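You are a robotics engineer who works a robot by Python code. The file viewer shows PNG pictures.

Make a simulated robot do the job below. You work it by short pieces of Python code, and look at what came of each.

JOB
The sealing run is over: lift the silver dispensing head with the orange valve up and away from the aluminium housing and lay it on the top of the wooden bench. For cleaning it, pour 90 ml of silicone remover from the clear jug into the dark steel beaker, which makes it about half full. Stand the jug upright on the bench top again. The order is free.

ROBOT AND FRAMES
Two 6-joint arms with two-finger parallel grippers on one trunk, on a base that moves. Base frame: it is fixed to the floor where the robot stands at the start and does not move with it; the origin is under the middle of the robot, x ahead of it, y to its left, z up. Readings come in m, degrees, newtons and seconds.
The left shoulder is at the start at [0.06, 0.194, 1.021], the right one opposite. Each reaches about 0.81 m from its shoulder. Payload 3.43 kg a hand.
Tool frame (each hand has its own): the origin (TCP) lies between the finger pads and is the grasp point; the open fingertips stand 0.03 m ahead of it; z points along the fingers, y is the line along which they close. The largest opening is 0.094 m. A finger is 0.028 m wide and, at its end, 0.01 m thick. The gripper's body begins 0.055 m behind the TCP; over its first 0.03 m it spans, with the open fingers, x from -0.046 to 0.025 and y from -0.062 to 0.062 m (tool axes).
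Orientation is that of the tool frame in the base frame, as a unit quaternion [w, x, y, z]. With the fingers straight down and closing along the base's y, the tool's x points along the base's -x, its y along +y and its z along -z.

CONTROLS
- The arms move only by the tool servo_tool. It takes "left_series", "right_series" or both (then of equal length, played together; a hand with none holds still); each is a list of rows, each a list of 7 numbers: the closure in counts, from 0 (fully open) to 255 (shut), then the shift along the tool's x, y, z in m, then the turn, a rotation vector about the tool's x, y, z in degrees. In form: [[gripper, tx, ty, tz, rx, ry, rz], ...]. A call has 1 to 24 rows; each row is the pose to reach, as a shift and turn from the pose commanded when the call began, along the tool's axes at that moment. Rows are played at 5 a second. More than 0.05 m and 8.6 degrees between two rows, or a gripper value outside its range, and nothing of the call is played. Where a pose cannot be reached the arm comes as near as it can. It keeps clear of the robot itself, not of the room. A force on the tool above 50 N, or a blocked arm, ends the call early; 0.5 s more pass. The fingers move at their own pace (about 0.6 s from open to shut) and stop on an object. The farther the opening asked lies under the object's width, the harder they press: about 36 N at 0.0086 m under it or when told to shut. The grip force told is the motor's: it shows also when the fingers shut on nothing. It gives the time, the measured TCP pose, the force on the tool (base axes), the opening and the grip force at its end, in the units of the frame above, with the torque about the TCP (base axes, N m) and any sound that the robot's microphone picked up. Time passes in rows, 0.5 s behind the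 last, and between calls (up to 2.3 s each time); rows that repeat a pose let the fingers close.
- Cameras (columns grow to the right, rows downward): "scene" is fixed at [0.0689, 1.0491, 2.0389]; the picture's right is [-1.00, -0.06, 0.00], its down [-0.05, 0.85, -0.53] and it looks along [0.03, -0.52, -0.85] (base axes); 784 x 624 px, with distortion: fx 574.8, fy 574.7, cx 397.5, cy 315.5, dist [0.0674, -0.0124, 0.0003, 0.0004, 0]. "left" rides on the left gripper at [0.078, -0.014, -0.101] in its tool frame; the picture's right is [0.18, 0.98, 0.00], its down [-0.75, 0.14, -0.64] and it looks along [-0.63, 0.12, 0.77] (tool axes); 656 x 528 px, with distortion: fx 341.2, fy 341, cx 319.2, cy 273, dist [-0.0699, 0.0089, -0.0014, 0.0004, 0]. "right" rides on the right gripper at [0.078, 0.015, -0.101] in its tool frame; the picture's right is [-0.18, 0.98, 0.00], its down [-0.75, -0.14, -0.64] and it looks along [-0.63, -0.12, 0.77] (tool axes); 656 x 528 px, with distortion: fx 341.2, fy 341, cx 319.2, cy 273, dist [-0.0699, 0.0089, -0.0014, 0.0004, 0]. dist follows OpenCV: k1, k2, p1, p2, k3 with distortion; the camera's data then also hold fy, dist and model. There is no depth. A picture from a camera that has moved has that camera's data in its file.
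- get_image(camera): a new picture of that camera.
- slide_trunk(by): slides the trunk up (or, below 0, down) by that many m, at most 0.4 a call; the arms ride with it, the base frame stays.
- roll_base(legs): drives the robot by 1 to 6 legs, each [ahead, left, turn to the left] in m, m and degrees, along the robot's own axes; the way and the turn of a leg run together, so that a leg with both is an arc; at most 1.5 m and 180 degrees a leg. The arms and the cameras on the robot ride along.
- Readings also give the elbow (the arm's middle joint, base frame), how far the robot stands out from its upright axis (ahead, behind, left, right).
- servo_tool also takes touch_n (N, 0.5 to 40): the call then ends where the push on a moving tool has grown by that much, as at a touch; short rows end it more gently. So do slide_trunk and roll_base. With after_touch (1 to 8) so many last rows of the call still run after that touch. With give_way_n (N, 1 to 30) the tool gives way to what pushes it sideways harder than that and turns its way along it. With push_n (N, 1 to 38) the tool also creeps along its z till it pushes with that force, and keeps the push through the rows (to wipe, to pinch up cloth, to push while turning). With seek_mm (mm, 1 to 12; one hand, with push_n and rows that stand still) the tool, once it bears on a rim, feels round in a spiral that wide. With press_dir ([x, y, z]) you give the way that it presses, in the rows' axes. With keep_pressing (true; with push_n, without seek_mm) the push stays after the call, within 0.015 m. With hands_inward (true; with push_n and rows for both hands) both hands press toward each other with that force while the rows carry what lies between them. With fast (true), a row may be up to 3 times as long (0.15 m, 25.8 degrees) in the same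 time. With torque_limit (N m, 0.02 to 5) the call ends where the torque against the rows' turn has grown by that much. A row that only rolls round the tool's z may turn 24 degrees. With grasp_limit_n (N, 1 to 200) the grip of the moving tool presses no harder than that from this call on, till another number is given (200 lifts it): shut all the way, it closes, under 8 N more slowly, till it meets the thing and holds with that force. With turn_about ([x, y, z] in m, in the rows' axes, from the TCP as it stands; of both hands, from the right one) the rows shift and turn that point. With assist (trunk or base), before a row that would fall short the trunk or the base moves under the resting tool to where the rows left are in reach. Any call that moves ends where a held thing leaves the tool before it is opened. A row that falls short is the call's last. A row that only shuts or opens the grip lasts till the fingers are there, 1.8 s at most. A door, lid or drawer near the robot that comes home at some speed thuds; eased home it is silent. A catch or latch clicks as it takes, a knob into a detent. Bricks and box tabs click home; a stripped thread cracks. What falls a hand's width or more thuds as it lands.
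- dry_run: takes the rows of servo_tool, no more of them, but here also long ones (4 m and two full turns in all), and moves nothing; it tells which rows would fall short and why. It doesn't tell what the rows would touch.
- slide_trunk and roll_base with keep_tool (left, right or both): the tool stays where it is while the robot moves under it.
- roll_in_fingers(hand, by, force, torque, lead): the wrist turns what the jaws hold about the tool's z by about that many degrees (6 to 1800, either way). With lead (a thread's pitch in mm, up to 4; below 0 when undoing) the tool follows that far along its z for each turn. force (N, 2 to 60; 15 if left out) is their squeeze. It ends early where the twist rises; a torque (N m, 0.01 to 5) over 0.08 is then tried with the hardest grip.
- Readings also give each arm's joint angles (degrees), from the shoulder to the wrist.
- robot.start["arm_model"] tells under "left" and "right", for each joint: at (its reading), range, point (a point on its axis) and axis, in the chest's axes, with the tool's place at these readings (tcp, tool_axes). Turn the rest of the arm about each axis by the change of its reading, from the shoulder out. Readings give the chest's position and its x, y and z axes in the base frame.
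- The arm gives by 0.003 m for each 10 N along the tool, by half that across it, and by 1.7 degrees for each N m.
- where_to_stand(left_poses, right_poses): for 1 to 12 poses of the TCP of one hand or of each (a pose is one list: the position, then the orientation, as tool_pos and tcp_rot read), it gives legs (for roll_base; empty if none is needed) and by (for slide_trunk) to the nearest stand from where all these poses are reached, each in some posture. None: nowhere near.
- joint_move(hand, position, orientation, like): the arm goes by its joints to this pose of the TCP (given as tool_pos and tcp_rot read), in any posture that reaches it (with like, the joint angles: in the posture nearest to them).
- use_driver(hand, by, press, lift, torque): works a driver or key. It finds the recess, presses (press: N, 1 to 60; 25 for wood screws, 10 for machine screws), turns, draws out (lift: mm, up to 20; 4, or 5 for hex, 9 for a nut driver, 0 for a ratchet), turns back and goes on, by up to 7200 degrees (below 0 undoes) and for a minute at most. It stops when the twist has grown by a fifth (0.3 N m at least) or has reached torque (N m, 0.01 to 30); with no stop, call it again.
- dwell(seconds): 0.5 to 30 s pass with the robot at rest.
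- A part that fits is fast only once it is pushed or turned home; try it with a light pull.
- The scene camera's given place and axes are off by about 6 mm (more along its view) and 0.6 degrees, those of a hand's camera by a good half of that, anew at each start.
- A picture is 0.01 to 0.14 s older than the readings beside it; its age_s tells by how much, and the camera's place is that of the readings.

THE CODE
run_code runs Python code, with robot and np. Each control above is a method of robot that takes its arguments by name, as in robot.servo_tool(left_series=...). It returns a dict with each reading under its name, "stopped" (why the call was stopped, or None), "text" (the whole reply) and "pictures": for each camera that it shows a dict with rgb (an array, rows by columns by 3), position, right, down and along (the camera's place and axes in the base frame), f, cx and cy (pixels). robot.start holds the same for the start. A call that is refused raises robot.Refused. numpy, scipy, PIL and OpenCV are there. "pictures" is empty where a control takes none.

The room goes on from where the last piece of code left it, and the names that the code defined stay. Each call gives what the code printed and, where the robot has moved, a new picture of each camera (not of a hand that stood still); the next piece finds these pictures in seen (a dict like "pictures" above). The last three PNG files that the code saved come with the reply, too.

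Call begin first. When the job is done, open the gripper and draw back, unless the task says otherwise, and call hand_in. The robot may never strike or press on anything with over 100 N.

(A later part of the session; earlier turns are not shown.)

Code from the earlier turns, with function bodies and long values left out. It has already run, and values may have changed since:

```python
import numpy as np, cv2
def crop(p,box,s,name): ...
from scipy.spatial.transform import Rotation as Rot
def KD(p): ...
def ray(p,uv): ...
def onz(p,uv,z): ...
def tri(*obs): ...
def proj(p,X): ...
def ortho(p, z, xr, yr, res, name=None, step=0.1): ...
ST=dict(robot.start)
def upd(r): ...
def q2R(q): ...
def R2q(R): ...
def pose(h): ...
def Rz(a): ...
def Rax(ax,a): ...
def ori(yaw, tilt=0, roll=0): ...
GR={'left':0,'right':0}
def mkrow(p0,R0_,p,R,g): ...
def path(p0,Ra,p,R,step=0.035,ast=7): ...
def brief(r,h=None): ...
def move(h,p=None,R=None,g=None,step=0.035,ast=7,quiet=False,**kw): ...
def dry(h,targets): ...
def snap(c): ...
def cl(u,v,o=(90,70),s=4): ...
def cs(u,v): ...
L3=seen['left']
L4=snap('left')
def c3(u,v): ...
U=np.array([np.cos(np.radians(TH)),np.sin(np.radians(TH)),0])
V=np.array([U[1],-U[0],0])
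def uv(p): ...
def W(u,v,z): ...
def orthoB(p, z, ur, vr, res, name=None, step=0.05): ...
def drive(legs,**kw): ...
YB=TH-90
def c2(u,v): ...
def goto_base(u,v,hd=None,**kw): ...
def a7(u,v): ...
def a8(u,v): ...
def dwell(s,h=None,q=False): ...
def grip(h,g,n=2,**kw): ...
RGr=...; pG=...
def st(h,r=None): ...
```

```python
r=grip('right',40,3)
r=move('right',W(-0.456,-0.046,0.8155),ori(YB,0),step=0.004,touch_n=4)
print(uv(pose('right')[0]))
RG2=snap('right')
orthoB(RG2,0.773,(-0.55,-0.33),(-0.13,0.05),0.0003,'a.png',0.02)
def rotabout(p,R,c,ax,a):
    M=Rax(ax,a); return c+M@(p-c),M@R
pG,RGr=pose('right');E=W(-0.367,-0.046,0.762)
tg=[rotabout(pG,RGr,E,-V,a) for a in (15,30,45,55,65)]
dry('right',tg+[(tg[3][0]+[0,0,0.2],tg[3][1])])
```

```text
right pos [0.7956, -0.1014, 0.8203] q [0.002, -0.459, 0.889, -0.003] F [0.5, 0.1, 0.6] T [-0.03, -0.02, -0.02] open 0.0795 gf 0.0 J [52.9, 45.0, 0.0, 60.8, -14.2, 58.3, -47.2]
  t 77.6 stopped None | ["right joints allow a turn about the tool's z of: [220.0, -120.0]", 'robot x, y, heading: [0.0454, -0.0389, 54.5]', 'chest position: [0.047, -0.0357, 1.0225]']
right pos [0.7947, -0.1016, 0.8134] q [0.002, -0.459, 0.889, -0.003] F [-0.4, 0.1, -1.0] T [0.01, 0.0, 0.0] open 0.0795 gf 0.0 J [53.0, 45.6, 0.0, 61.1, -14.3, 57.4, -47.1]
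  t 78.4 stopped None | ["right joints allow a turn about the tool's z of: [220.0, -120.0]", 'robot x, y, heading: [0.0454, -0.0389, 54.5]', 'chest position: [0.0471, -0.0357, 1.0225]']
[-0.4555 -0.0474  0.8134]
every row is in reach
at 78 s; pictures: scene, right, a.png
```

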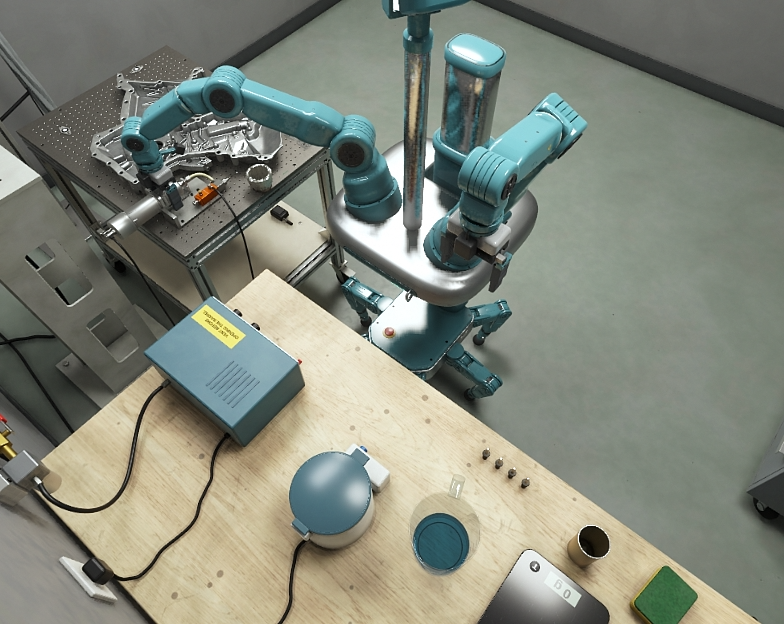

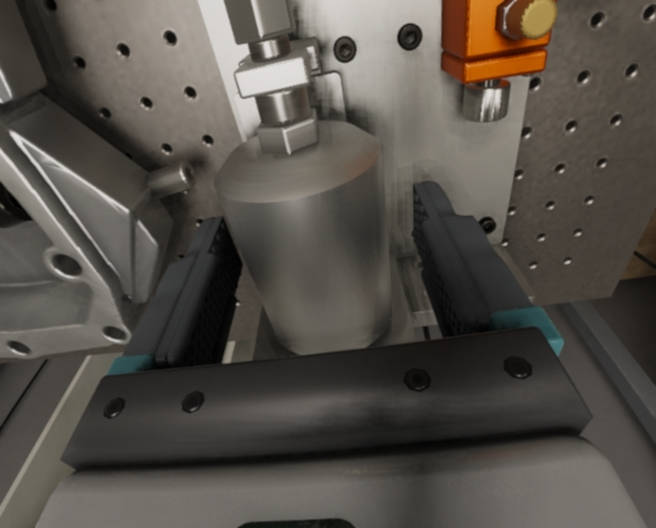

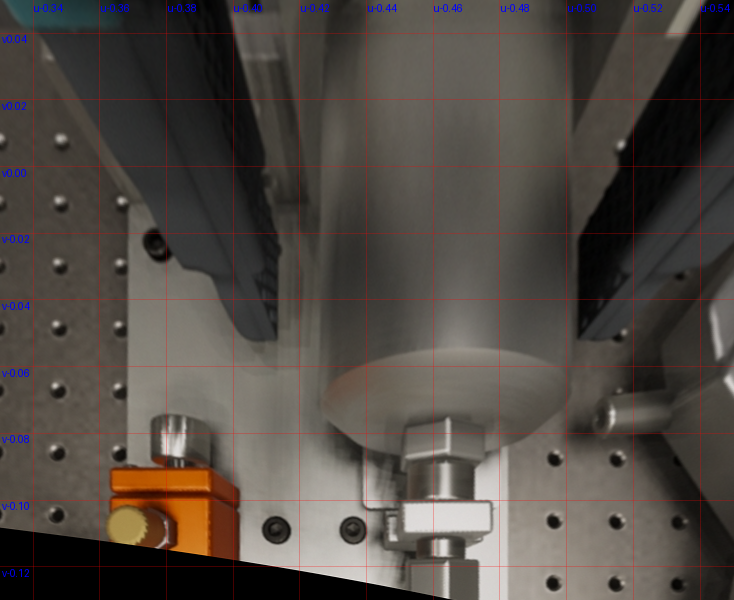

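```python
r=move('right',W(-0.4565,-0.044,0.8160),ori(YB,0),step=0.002)
r=grip('right',170,5);st('right',r)
def wrench(h,n=8,dt=0.5):
    F=[];T=[]
    for i in range(n):
        r=dwell(dt,q=True);F.append(r[h+'_mean force']);T.append(r[h+'_ft_torque'])
    F=np.array(F);T=np.array(T);B=np.array([U,V,[0,0,1]])
    print('F uvz',B@F.mean(0),'T uvz',B@T.mean(0),'sd',(T@B.T).std(0),'open',r[h+'_opening'],r[h+'_gripper_force'],'uvz',uv(r[h+'_tool_pos']))
    return F.mean(0),T.mean(0)
pG,RGr=pose('right');E=W(-0.369,-0.046,0.762)
def arc(h,pts,**kw):
    p0,Ra=pose(h)
    r=upd(robot.servo_tool(**{h+'_series':[mkrow(p0,Ra,a,b,GR[h]) for a,b in pts]},**kw));st(h,r);return r
if ST['right_opening']<0.055:
    r=arc('right',[rotabout(pG,RGr,E,-V,a) for a in np.linspace(2,20,10)])
    wrench('right',4)
```

```text
right pos [0.7972, -0.0993, 0.816] q [-0.002, -0.459, 0.889, -0.001] F [-0.1, 0.6, 0.2] T [0.03, -0.01, 0.0] open 0.0795 gf 0.1 J [52.7, 46.2, 0.0, 59.2, -14.2, 59.3, -47.2]
  t 79.5 stopped None | ["right joints allow a turn about the tool's z of: [220.0, -120.0]", 'robot x, y, heading: [0.0454, -0.0389, 54.5]', 'chest position: [0.047, -0.0357, 1.0225]']
right pos [0.7973, -0.0994, 0.816] q [0.001, -0.459, 0.888, 0.004] F [-0.4, -0.6, 0.7] T [-0.01, -0.06, 0.01] open 0.0536 gf 36.0 J [52.9, 46.2, 0.0, 59.1, -13.6, 59.3, -47.7]
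  t 80.8 stopped None | ["right joints allow a turn about the tool's z of: [220.0, -120.0]", 'robot x, y, heading: [0.0454, -0.0389, 54.5]', 'chest position: [0.047, -0.0357, 1.0225]']
uvz [-0.4563 -0.0441  0.816 ] F [0.05, -0.07, 0.34] T [-0.01, -0.06, 0.01] open 0.0536 gf 36.0 None []
uvz [-0.4334 -0.0431  0.8376] F [0.2, 0.8, -8.2] T [0.35, 0.07, 0.03] open 0.0531 gf 36.3 None []
F uvz [-0.1089  0.8314 -9.095 ] T uvz [-0.0123  0.2203 -0.09  ] sd [0.0315 0.0528 0.0245] open 0.0531 35.7 uvz [-0.4342 -0.0427  0.8388]
at 85 s; pictures: scene, right
```

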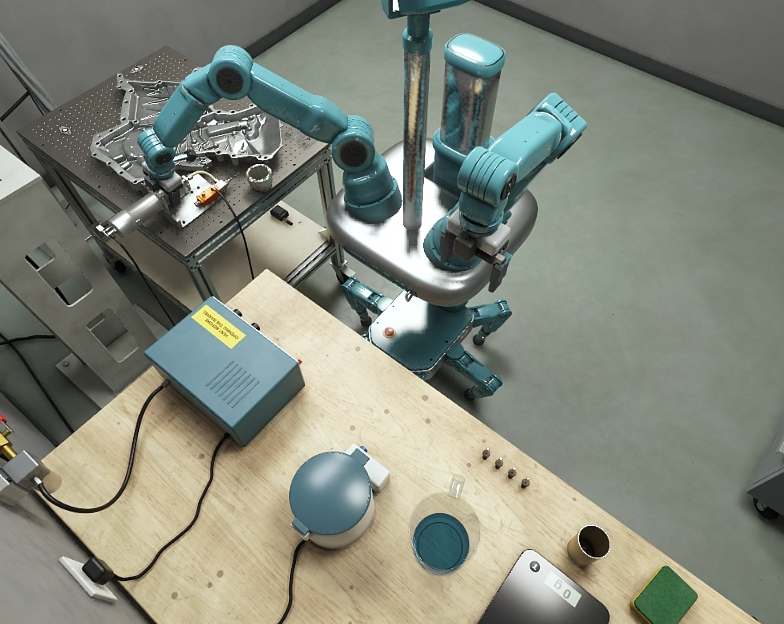

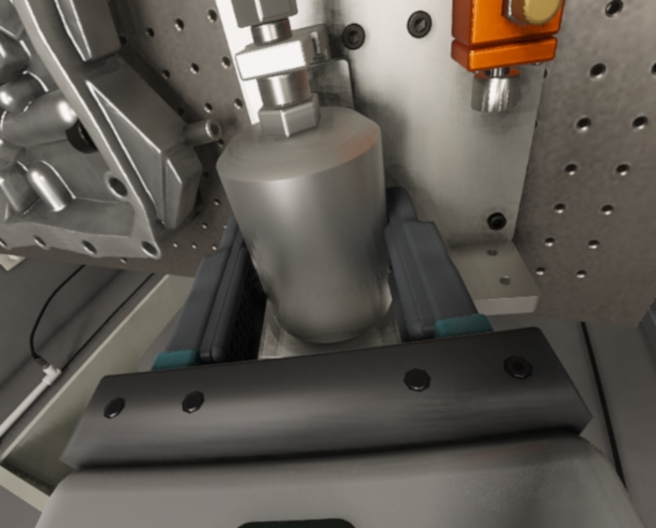

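```python
def shift(a,b,box,m=25):
    x0,y0,x1,y1=box
    A=cv2.cvtColor(a['rgb'],cv2.COLOR_RGB2GRAY).astype('f4');B=cv2.cvtColor(b['rgb'],cv2.COLOR_RGB2GRAY).astype('f4')
    B=cv2.copyMakeBorder(B,m,m,m,m,cv2.BORDER_REPLICATE)
    res=cv2.matchTemplate(B[y0:y1+2*m,x0:x1+2*m],A[y0:y1,x0:x1],cv2.TM_CCOEFF_NORMED)
    _,mx,_,(i,j)=cv2.minMaxLoc(res)
    def sub(l,c,r): return 0.5*(l-r)/(l-2*c+r)
    dx=sub(*res[j,i-1:i+2]) if 0<i<2*m else 0; dy=sub(*res[j-1:j+2,i]) if 0<j<2*m else 0
    return np.round([i+dx-m,j+dy-m,mx],2)
A0=seen['right']
for i in range(2):
    wrench('right',4)
    b=snap('right');print(shift(A0,b,(250,70,325,140)),shift(A0,b,(465,40,545,118)))
crop(b,(150,0,600,380),2.5,'a.png')
crop(snap('scene'),(80,130,280,270),5,'b.png')
```

```text
F uvz [ 0.5435 -0.5084 -8.9725] T uvz [-0.0863  0.2758 -0.0125] sd [0.1279 0.066  0.068 ] open 0.0531 35.9 uvz [-0.4342 -0.0426  0.8388]
[ 0. -0.  1.] [-0.01 -0.    1.  ]
F uvz [ 0.3274 -0.26   -8.42  ] T uvz [-0.0924  0.2802  0.0025] sd [0.064  0.0399 0.0432] open 0.0531 36.1 uvz [-0.4342 -0.0426  0.8388]
[ 0.01 -0.02  1.  ] [-0.02 -0.02  1.  ]
at 89 s; pictures: scene, a.png, b.png
```

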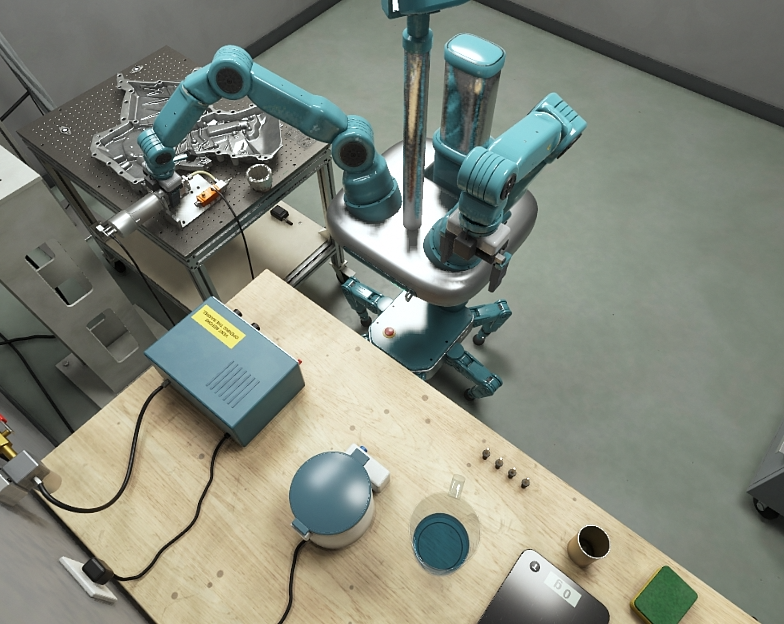

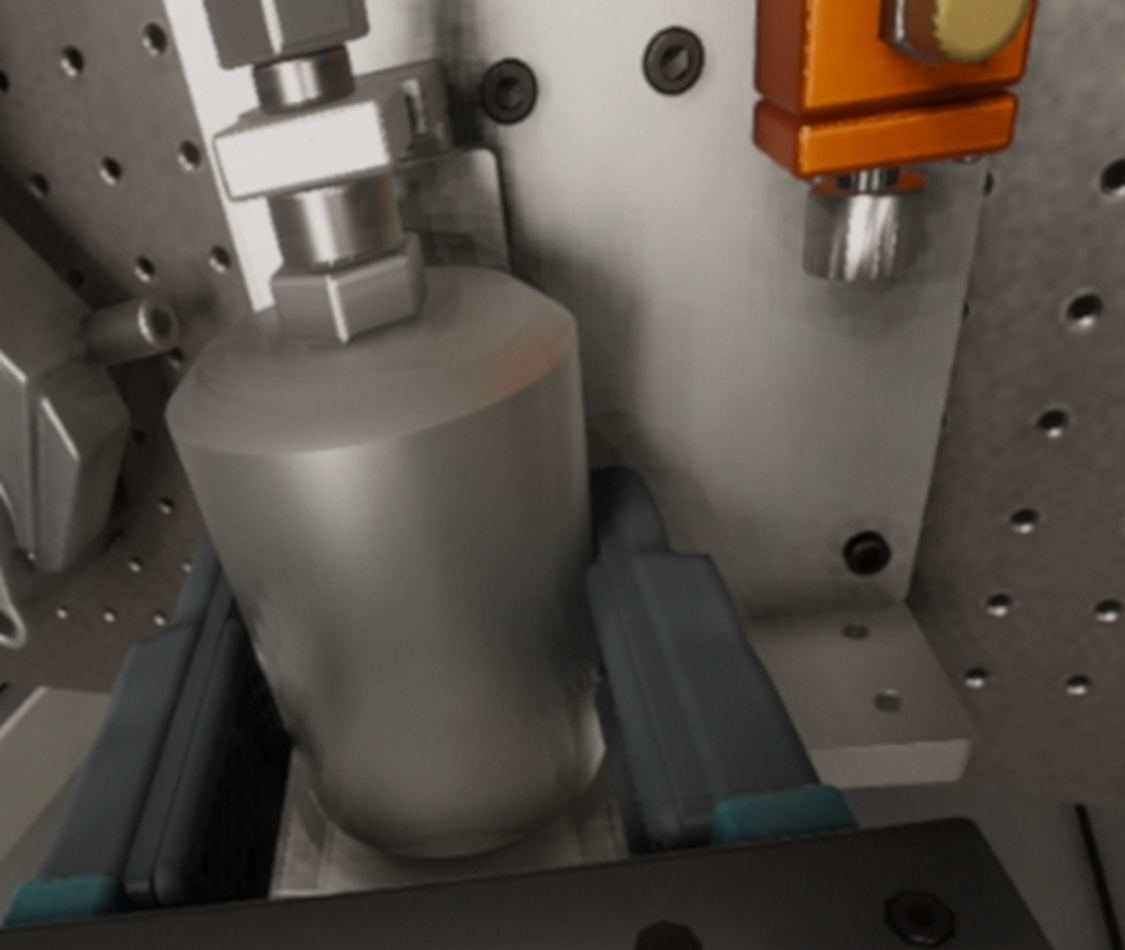

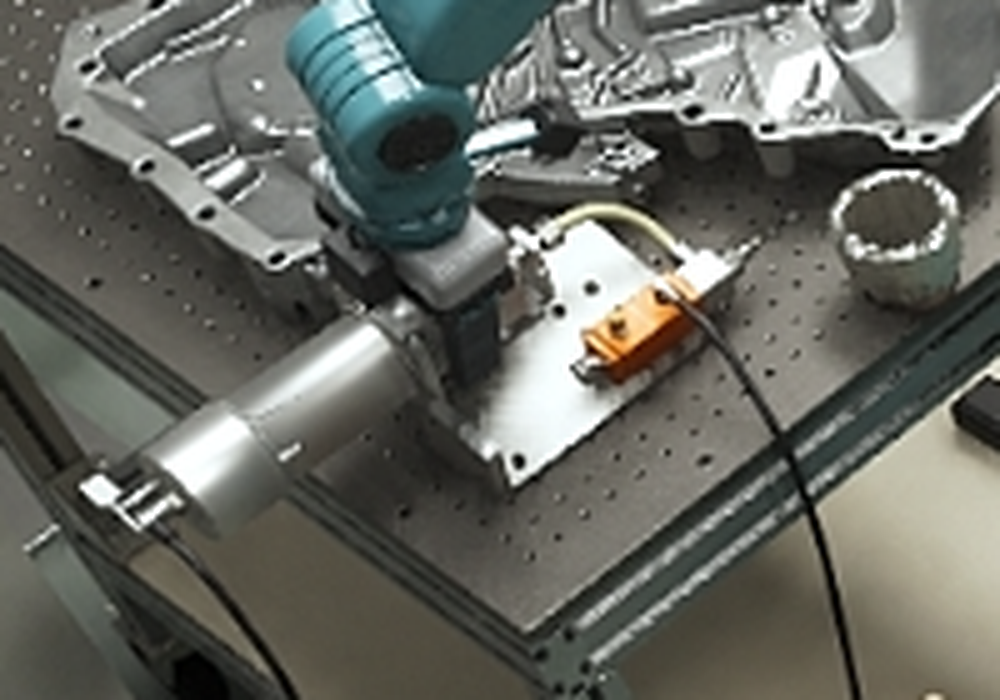

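```python
def tiltnow(): 
    z=pose('right')[1][:,2]; return np.degrees(np.arccos(-z[2]))
for k in range(2):
    p0,Ra=pose('right')
    r=arc('right',[(lambda t:(t[0]+np.array([0,0,0.001*a/12]),t[1]))(rotabout(p0,Ra,E,-V,a)) for a in np.linspace(1.5,12,8)])
    wrench('right',4);print('tilt',tiltnow())
    b=snap('right');s=shift(A0,b,(250,70,325,140));print(s,shift(A0,b,(465,40,545,118)))
    if abs(s[1])>6: break
```

```text
uvz [-0.4185 -0.0437  0.8526] F [-0.2, -0.4, -14.1] T [0.08, -0.08, 0.0] open 0.0531 gf 35.6 None []
F uvz [  0.278    0.1368 -12.5575] T uvz [-0.0611  0.0219 -0.025 ] sd [0.0307 0.0353 0.015 ] open 0.0531 36.4 uvz [-0.4181 -0.0437  0.8518]
tilt 31.68223942942175
[-1.05  0.21  0.77] [0.03 0.06 0.89]
uvz [-0.3966 -0.0419  0.8617] F [-0.4, 0.3, -12.7] T [0.12, 0.04, -0.03] open 0.0531 gf 35.8 None []
F uvz [  0.2456   0.1905 -13.2875] T uvz [-0.069   0.1317 -0.04  ] sd [0.0306 0.0174 0.0122] open 0.0531 35.7 uvz [-0.3964 -0.0425  0.8617]
tilt 43.53882099386609
[-2.49  0.29  0.74] [-4.21  0.2   0.82]
at 98 s; pictures: scene, right
```

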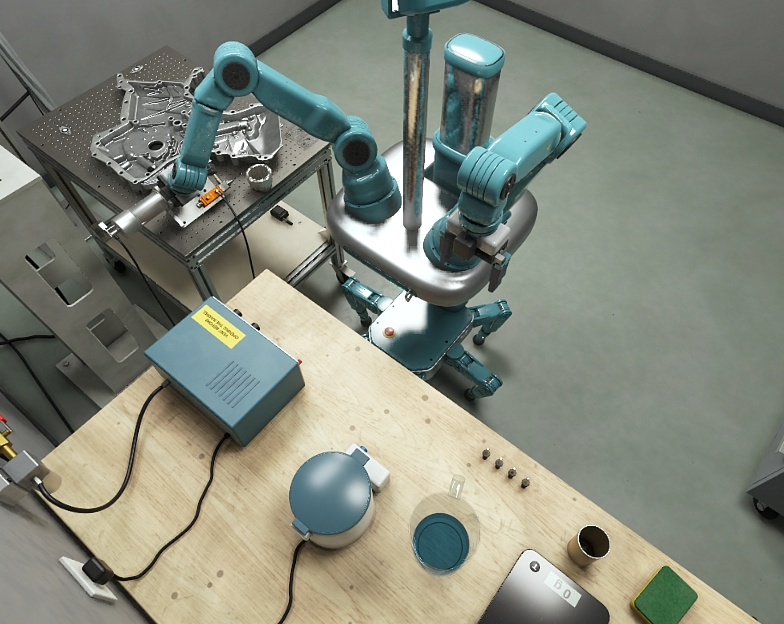

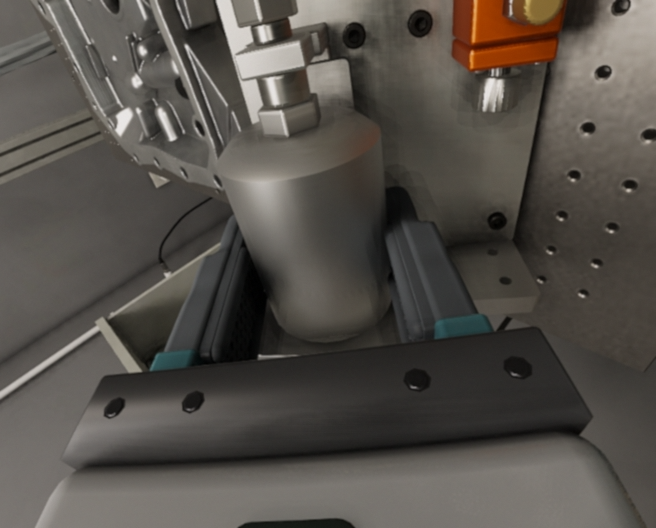

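```python
A1=seen['right']
def chk():
    b=snap('right');s=shift(A1,b,(250,70,325,140));s2=shift(A1,b,(465,40,545,118));print('slip px',s,s2);return s,s2
p0,Ra=pose('right')
r=move('right',p0+[0,0,0.012],step=0.002,quiet=True);wrench('right',4);s,s2=chk()
if abs(s[1])<2 and abs(s2[1])<3:
    r=move('right',p0+[0,0,0.04],step=0.004,quiet=True);wrench('right',6);s,s2=chk()
```

```text
F uvz [  0.2502   0.2056 -15.17  ] T uvz [-0.0963  0.05   -0.025 ] sd [0.0224 0.0244 0.0112] open 0.0531 36.0 uvz [-0.3959 -0.0442  0.8757]
slip px [-0.03  0.    0.99] [ 0.02 -0.02  1.  ]
F uvz [  0.1071  -0.1312 -15.42  ] T uvz [-0.1196  0.0215 -0.0133] sd [0.0186 0.02   0.0205] open 0.0531 36.5 uvz [-0.3959 -0.0405  0.9029]
slip px [-0.05  0.01  0.99] [ 0.03 -0.02  1.  ]
at 107 s; pictures: scene, right
```

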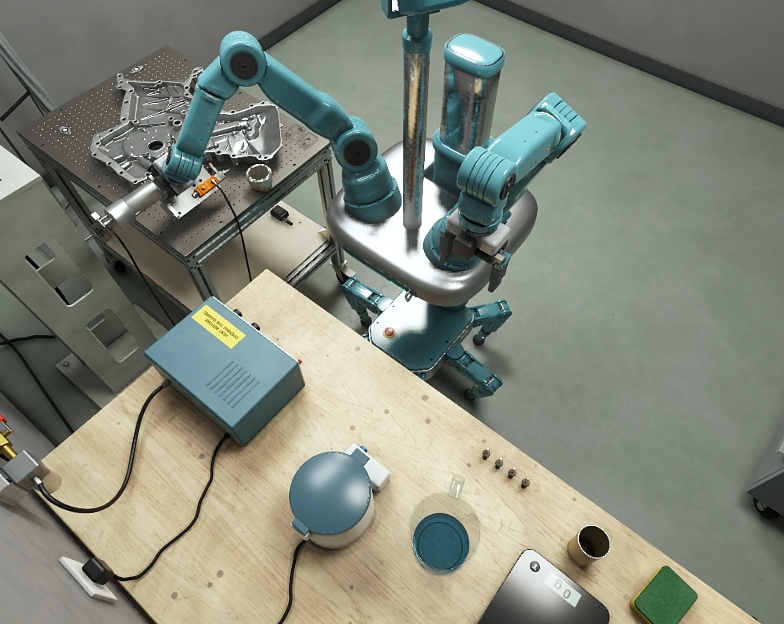

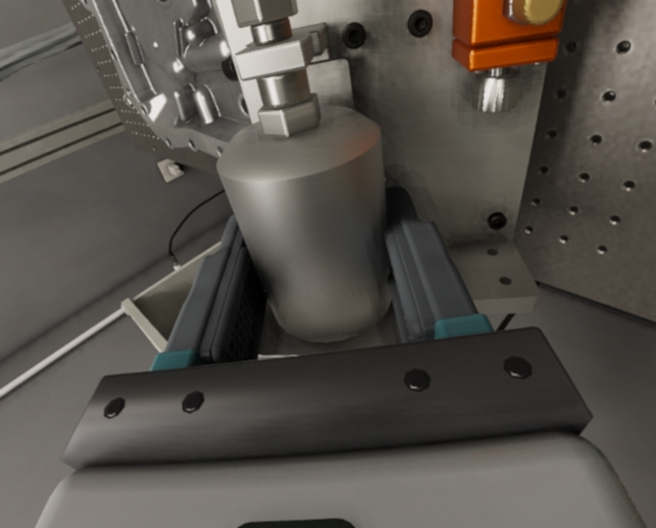

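```python
def smooth(h,p,R,n=None,step=0.02,ast=4,**kw):
    p0,Ra=pose(h);p=np.array(p,float);rv=Rot.from_matrix(Ra.T@R).as_rotvec()
    if n is None: n=int(min(24,max(3,np.ceil(1.57*max(np.linalg.norm(p-p0)/step,np.degrees(np.linalg.norm(rv))/ast)))))
    s=(1-np.cos(np.pi*np.arange(1,n+1)/n))/2
    return arc(h,[(p0+(p-p0)*t,Ra@Rot.from_rotvec(rv*t).as_matrix()) for t in s],**kw)
RT=Rax(-V,62)@ori(YB,0)
p0,Ra=pose('right')
r=smooth('right',p0+0.005*U,RT,ast=2.5);wrench('right',3);s,s2=chk()
dry('right',[(W(-0.38,-0.04,1.08),RT),(W(-0.26,-0.01,1.09),Rz(30)@RT),(W(-0.12,0.10,1.09),Rz(60)@RT),(W(0.03,0.14,1.09),Rz(90)@RT)])
if abs(s[1])<2 and abs(s2[1])<3:
    r=smooth('right',W(-0.38,-0.04,1.07),RT,step=0.015);wrench('right',3);chk()
print(ST['right_joint angles'])
```

```text
uvz [-0.3912 -0.043   0.9028] F [-0.1, 0.0, -15.3] T [0.22, 0.12, 0.02] open 0.0531 gf 36.2 None []
F uvz [  0.2162  -0.133  -15.0467] T uvz [-0.0976  0.2369 -0.0267] sd [0.019  0.0248 0.0309] open 0.0531 35.7 uvz [-0.3913 -0.0436  0.9026]
slip px [-2.09  0.27  0.79] [-2.59 -0.27  0.82]
every row is in reach
uvz [-0.3787 -0.0373  1.0707] F [0.7, -0.3, -14.9] T [0.2, 0.13, -0.06] open 0.0531 gf 36.1 None []
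F uvz [ -0.0724  -0.1653 -15.3   ] T uvz [-0.122   0.2255  0.    ] sd [0.0105 0.0157 0.0245] open 0.0531 35.8 uvz [-0.3786 -0.0375  1.0705]
slip px [-1.25  0.11  0.85] [-4.22 -0.39  0.75]
[21.8, 10.3, 0.0, 108.8, -93.9, 67.1, 28.3]
at 117 s; pictures: scene, right
```

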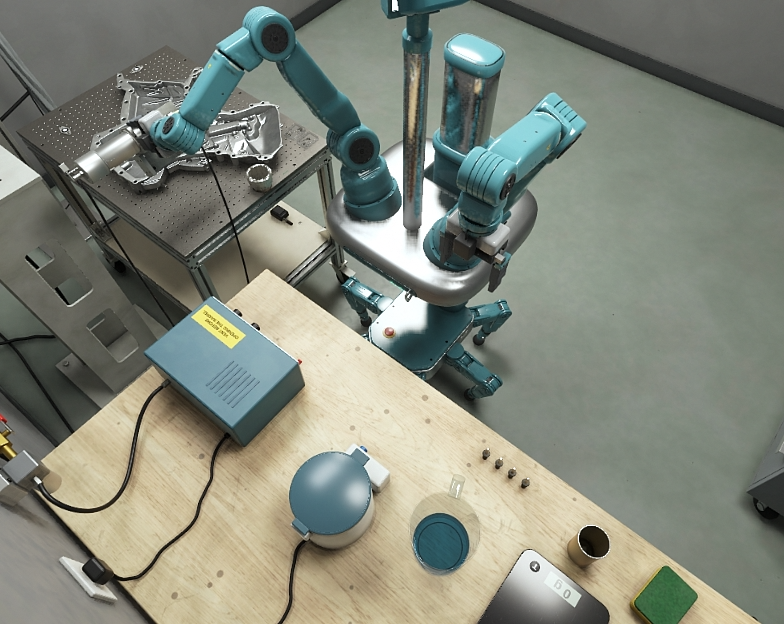

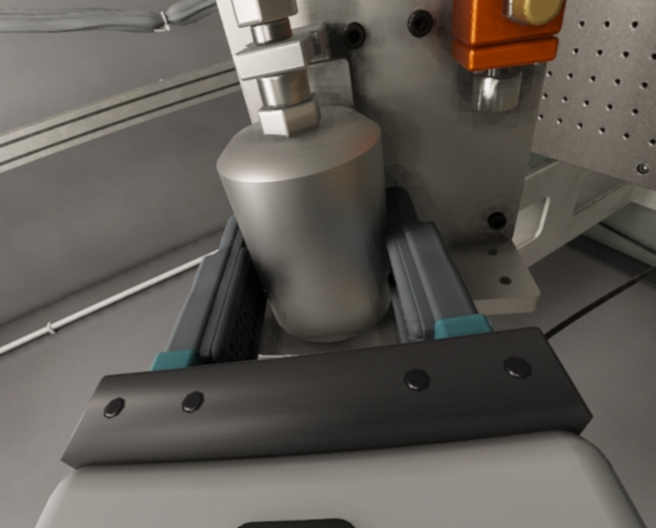

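```python
def chk():
    b=snap('right');s=shift(A1,b,(405,9,435,38),12);s2=shift(A1,b,(484,208,510,233),12);print('slip px',s,s2);return s,s2
r=smooth('right',W(-0.24,-0.01,1.10),Rz(35)@RT,step=0.012,ast=2.5);wrench('right',2);s,s2=chk()
if max(abs(s[:2]))<2 and not r['stopped']:
    r=drive([[-0.10,0.04,0]]);wrench('right',2);chk()
```

```text
uvz [-0.2404 -0.0096  1.0991] F [0.3, 0.4, -15.9] T [0.12, 0.24, 0.0] open 0.0531 gf 35.7 None []
F uvz [ -0.1698   0.0286 -15.35  ] T uvz [ 0.0353  0.257  -0.01  ] sd [0.0024 0.0139 0.    ] open 0.0531 36.3 uvz [-0.2405 -0.0101  1.0993]
slip px [ 0.61 -0.48  0.9 ] [ 0.17 -0.29  0.95]
None [-0.0476, -0.0929, 54.8] [ 0.2364 -0.5279] [0.453, 0.311, 0.389, 0.472] []
F uvz [  0.0687   0.1659 -15.16  ] T uvz [0.0441 0.2262 0.    ] sd [0.018  0.0005 0.01  ] open 0.0531 36.1 uvz [-0.1987 -0.1101  1.0976]
slip px [ 0.63 -0.44  0.91] [ 0.19 -0.24  0.96]
at 128 s; pictures: scene, right, left
```

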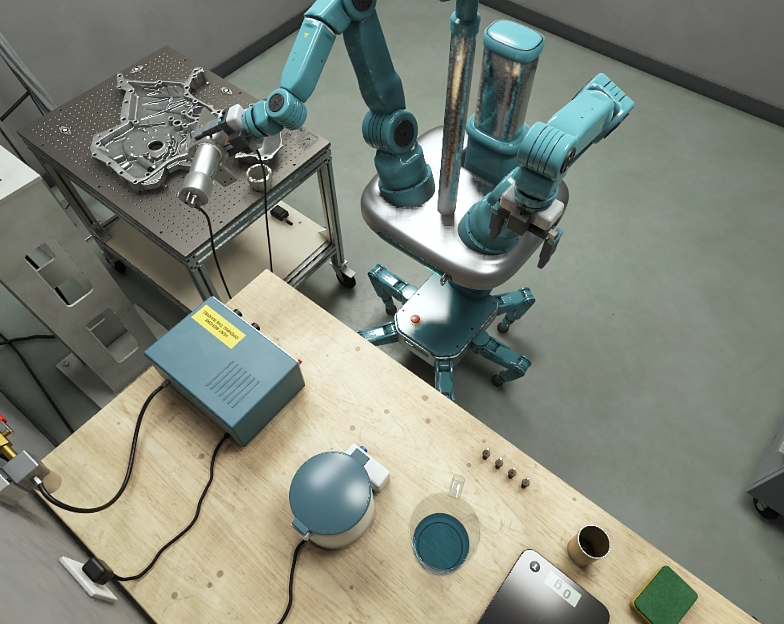

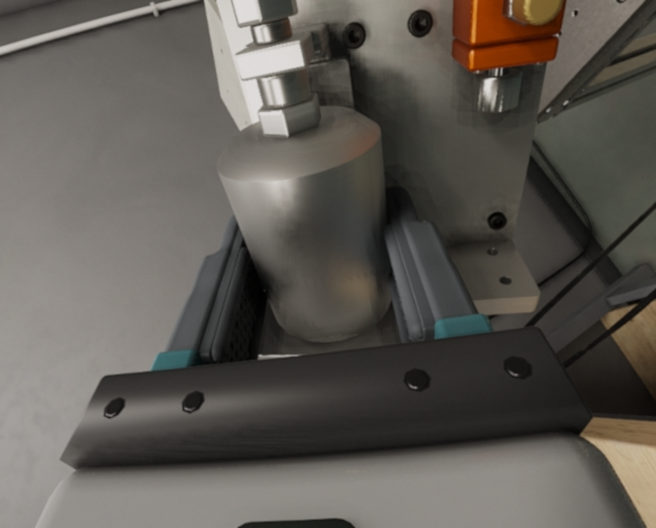

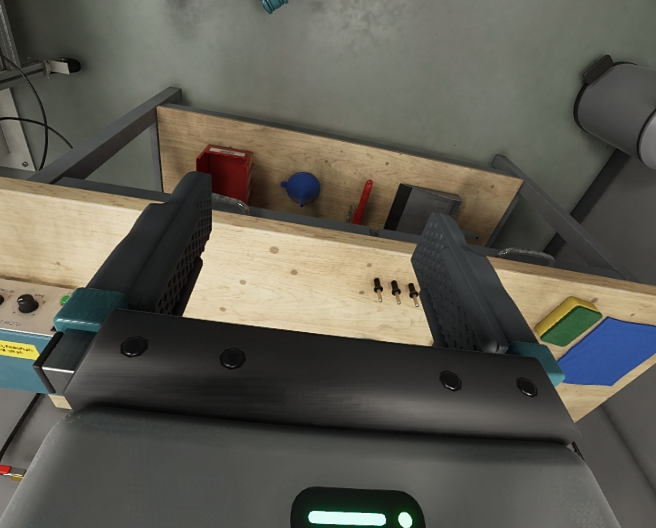

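```python
dry('right',[(W(-0.06,-0.04,1.10),Rz(65)@RT),(W(0.10,0.0,1.10),Rz(90)@RT),(W(0.10,0.04,0.99),Rz(90)@RT),(W(0.10,0.125,0.955),Rz(90)@ori(YB,0))])
r=smooth('right',W(-0.06,-0.04,1.10),Rz(65)@RT,step=0.012,ast=2.5);wrench('right',2);s,s2=chk()
if max(abs(s[:2]))<2 and not r['stopped']:
    r=smooth('right',W(0.10,0.0,1.10),Rz(90)@RT,step=0.012,ast=2.5);wrench('right',2);s,s2=chk()
print(ST['right_joint angles'])
```

```text
right hand would fall short: row 4 (row 4: the arm is stretched; short by 0.003 m and 2.0 degrees; the last pose is in reach with the trunk moved by 0.05 m; with assist the robot looks for a place from which the rows are in reach)
uvz [-0.061  -0.04    1.1004] F [-0.7, -0.1, -15.3] T [-0.02, 0.24, -0.02] open 0.0531 gf 36.0 None []
F uvz [  0.0912   0.2235 -15.19  ] T uvz [ 0.1401  0.1887 -0.025 ] sd [0.0314 0.0162 0.005 ] open 0.0531 36.1 uvz [-0.0609 -0.0399  1.1004]
slip px [0.69 0.29 0.9 ] [ 0.35 -0.06  0.96]
uvz [0.1014 0.0008 1.1025] F [-0.3, -0.4, -15.7] T [-0.1, 0.2, 0.0] open 0.0531 gf 36.6 None []
F uvz [ -0.0877  -0.0113 -14.965 ] T uvz [0.2072 0.1105 0.005 ] sd [0.0157 0.0134 0.005 ] open 0.0531 35.8 uvz [0.1014 0.0006 1.1026]
slip px [ 0.32 -0.01  0.95] [ 0.05 -0.15  0.98]
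[-23.1, 8.3, 0.0, 125.2, -111.6, 32.4, 18.9]
at 139 s; pictures: scene, right
```

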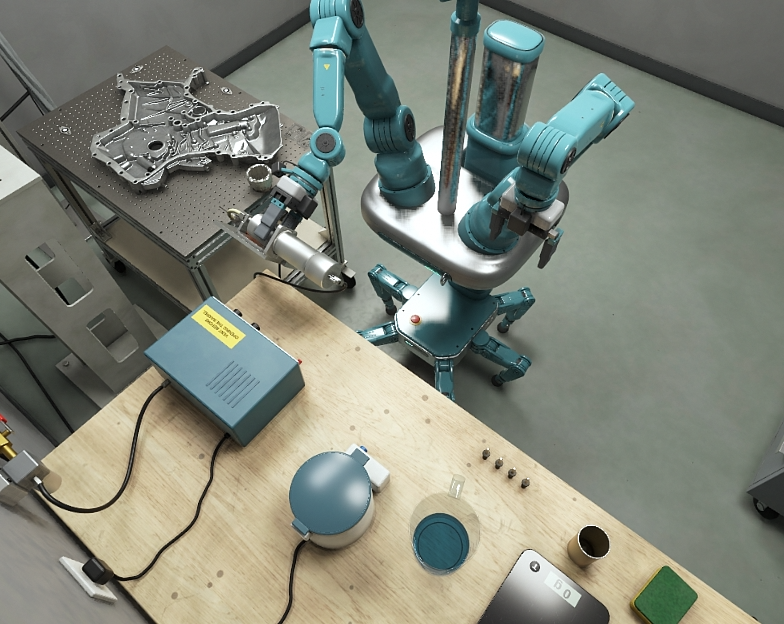

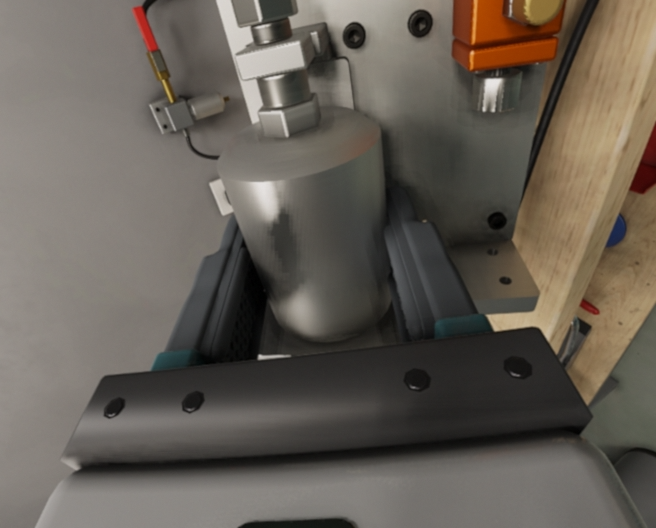

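```python
r=move('left',W(0.62,-0.15,1.22),ori(YB-65,15),quiet=True)
r=drive([[0.02,0.14,0]],touch_n=5);wrench('right',2);chk()
crop(snap('scene'),(200,180,440,400),4,'a.png')
```

```text
None [-0.1441, 0.0086, 54.7] [ 0.3739 -0.501 ] [0.57, 0.323, 0.503, 0.356] []
F uvz [ -0.0931  -0.1485 -15.175 ] T uvz [ 0.2078  0.0855 -0.005 ] sd [0.0197 0.0105 0.045 ] open 0.0531 35.9 uvz [0.2402 0.0204 1.1011]
slip px [0.3  0.04 0.95] [ 0.04 -0.09  0.99]
at 147 s; pictures: scene, right, left, a.png
```

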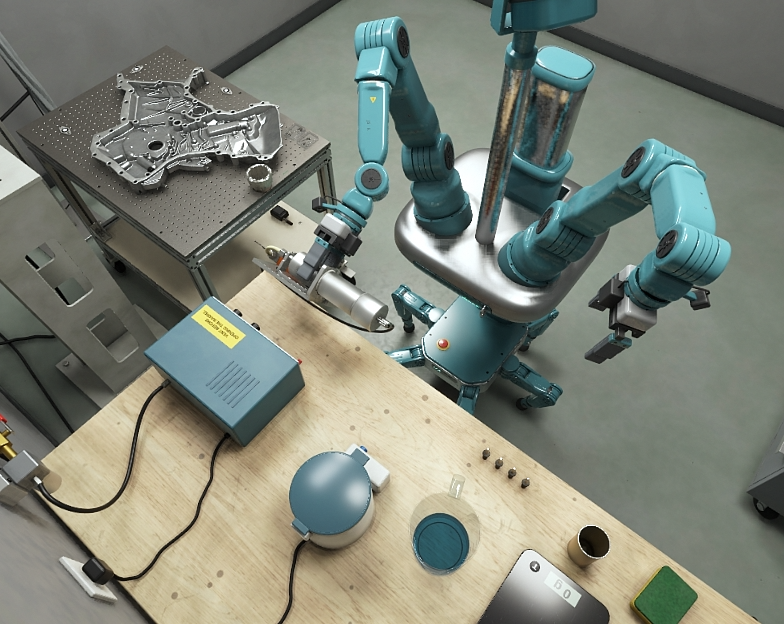

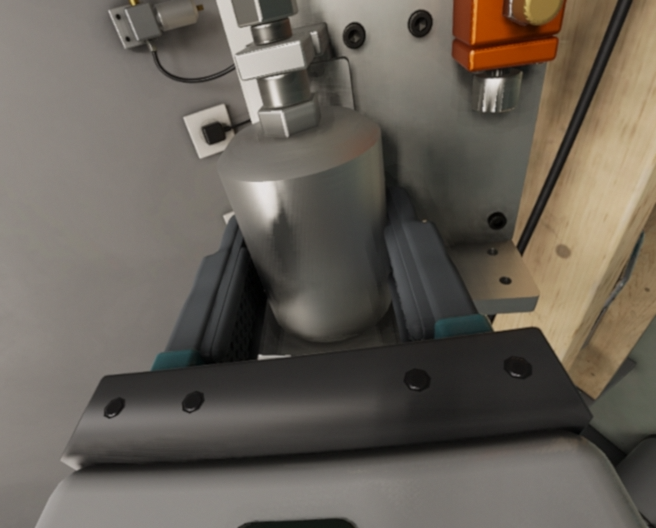

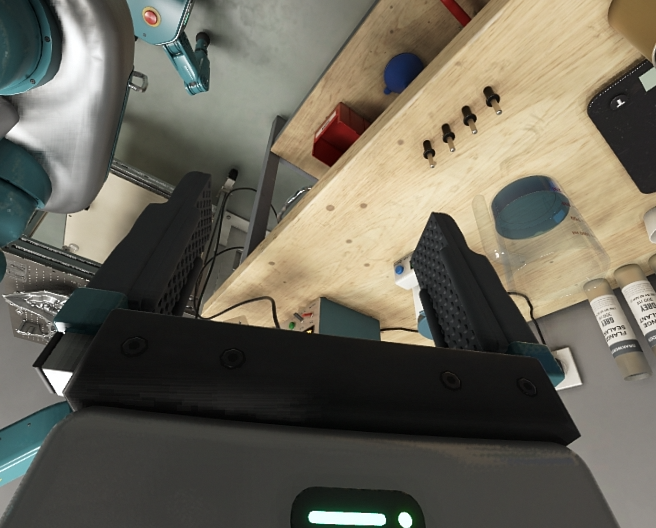

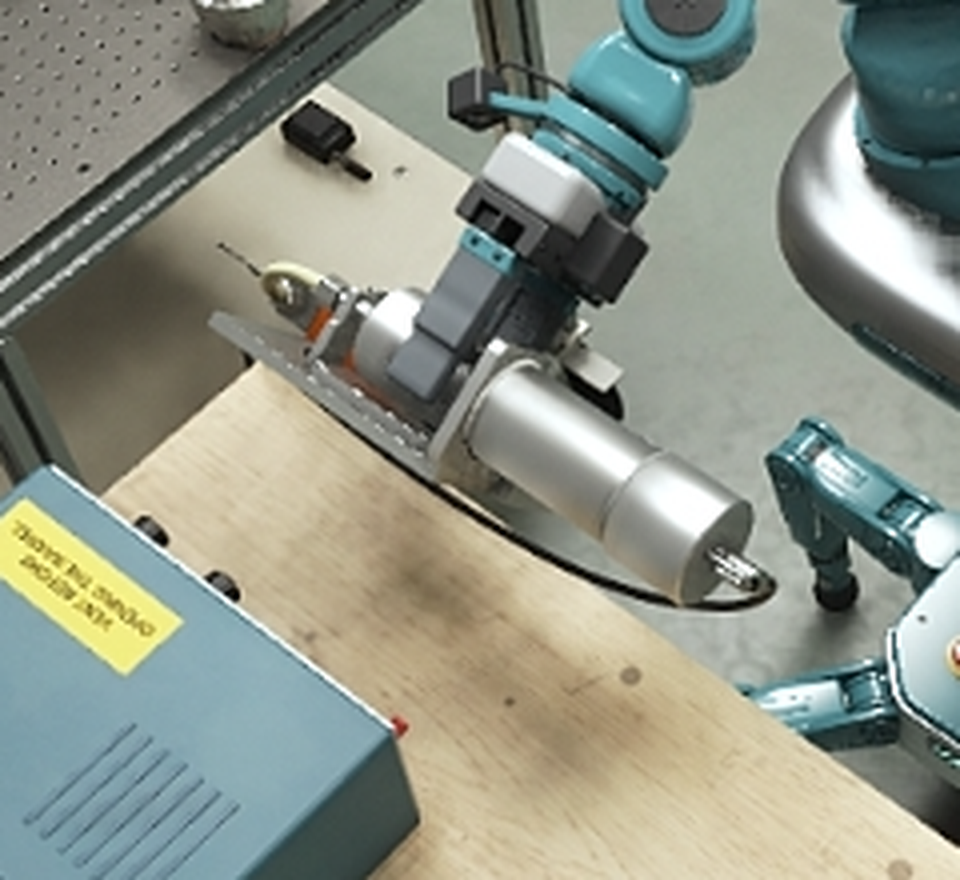

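```python
dry('left',[(W(0.62,-0.16,1.20),ori(YB-55,35))])
r=move('left',W(0.62,-0.16,1.20),ori(YB-55,35))
L8=snap('left');crop(L8,(150,50,500,350),3,'a.png')
```

```text
every row is in reach
left pos [-0.1463, 0.4223, 1.1991] q [0.3, 0.006, 0.954, -0.001] F [-0.2, -0.2, -0.3] T [-0.03, -0.01, -0.02] open 0.094 gf 0.0 J [5.6, -18.1, 0.0, 102.7, 11.3, 77.0, -65.1]
  t 148.8 stopped None | ["left joints allow a turn about the tool's z of: [100.0, -230.0]", 'robot x, y, heading: [-0.144, 0.0085, 54.7]', 'chest position: [-0.1442, 0.005, 1.0222]']
at 149 s; pictures: scene, left, a.png
```

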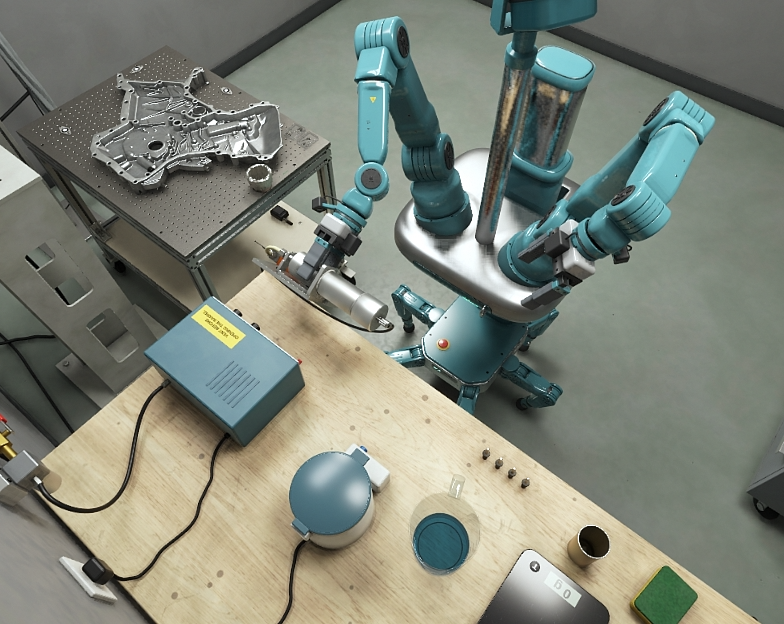

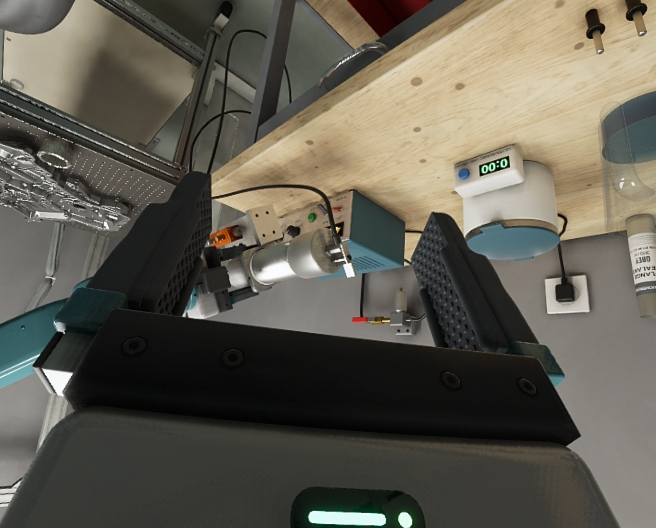

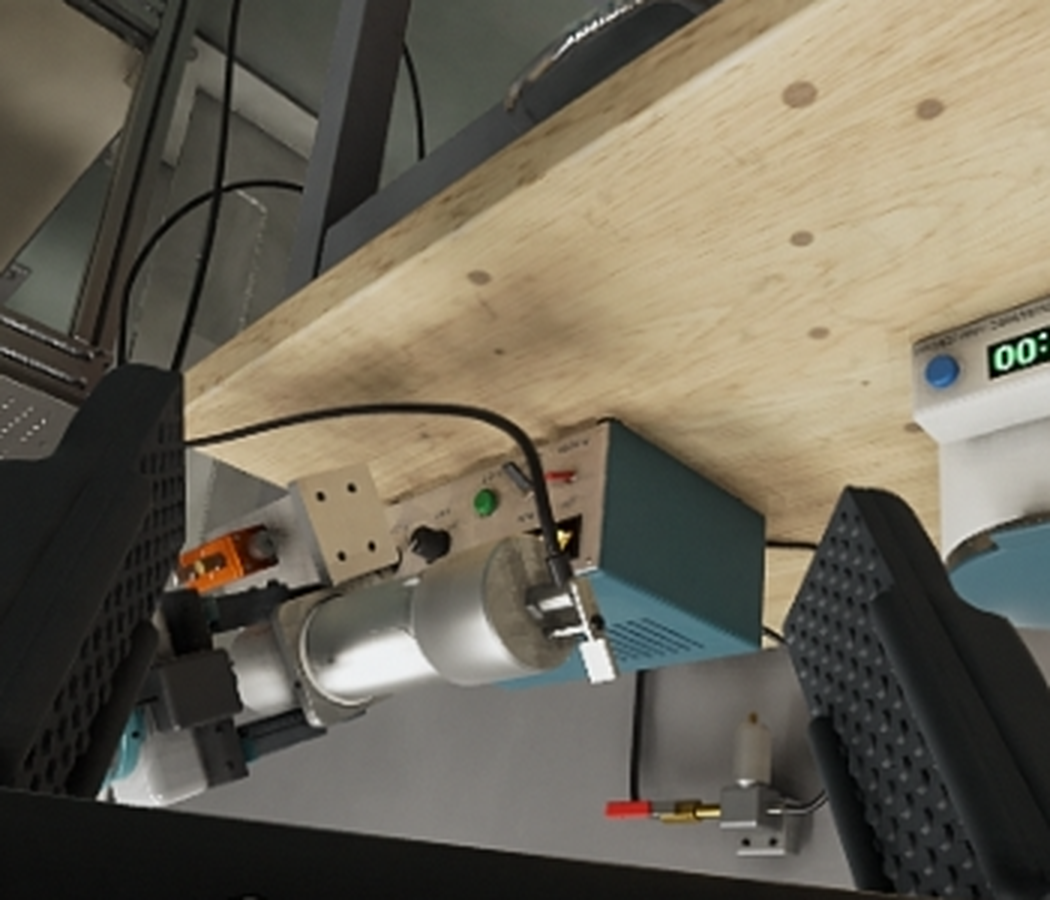

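```python
def a8b(u,v): return cl(u,v,(150,50),3)
x,e=tri((L8,a8b(574,476)),(L3,(647,299)),(L4,(603,288)));print('red tip',uv(x),e)
x,e=tri((L8,a8b(550,476)),(L3,(630,305)),(L4,(582,292)));print('red base',uv(x),e)
print('ctrl corner',uv(onz(L8,a8b(608,420),0.902)),'edge',uv(onz(L8,a8b(400,275),0.902)),uv(onz(L8,a8b(790,20),0.902)),'cleaner',uv(onz(L8,a8b(915,338),0.902)))
x,e=tri((L8,a8b(601,662)),(seen['scene'],cl(740,568,(200,180),4)));print('cap lever',uv(x),e)
r=drive([[0.03,0.185,0]],touch_n=5);wrench('right',2);chk()
crop(snap('scene'),(260,220,500,460),4,'a.png')
```

```text
red tip [0.2945 0.159  0.9448] [0.0041, 0.002, 0.0029]
red base [0.2731 0.1654 0.9432] [0.0037, 0.0013, 0.0035]
ctrl corner [0.3024 0.1805 0.902 ] edge [0.3131 0.0026 0.902 ] [0.5488 0.0012 0.902 ] cleaner [0.4942 0.2108 0.902 ]
cap lever [0.4347 0.052  1.1178] [0.0013, 0.0013]
None [-0.2748, 0.14, 54.8] [ 0.5565 -0.4694] [0.569, 0.32, 0.397, 0.356] []
F uvz [ -0.0792  -0.1461 -15.35  ] T uvz [ 0.2077  0.1285 -0.02  ] sd [0.0233 0.0104 0.02  ] open 0.0531 35.9 uvz [0.4245 0.051  1.1012]
slip px [0.42 0.11 0.93] [ 0.11 -0.14  0.98]
at 155 s; pictures: scene, right, left, a.png
```

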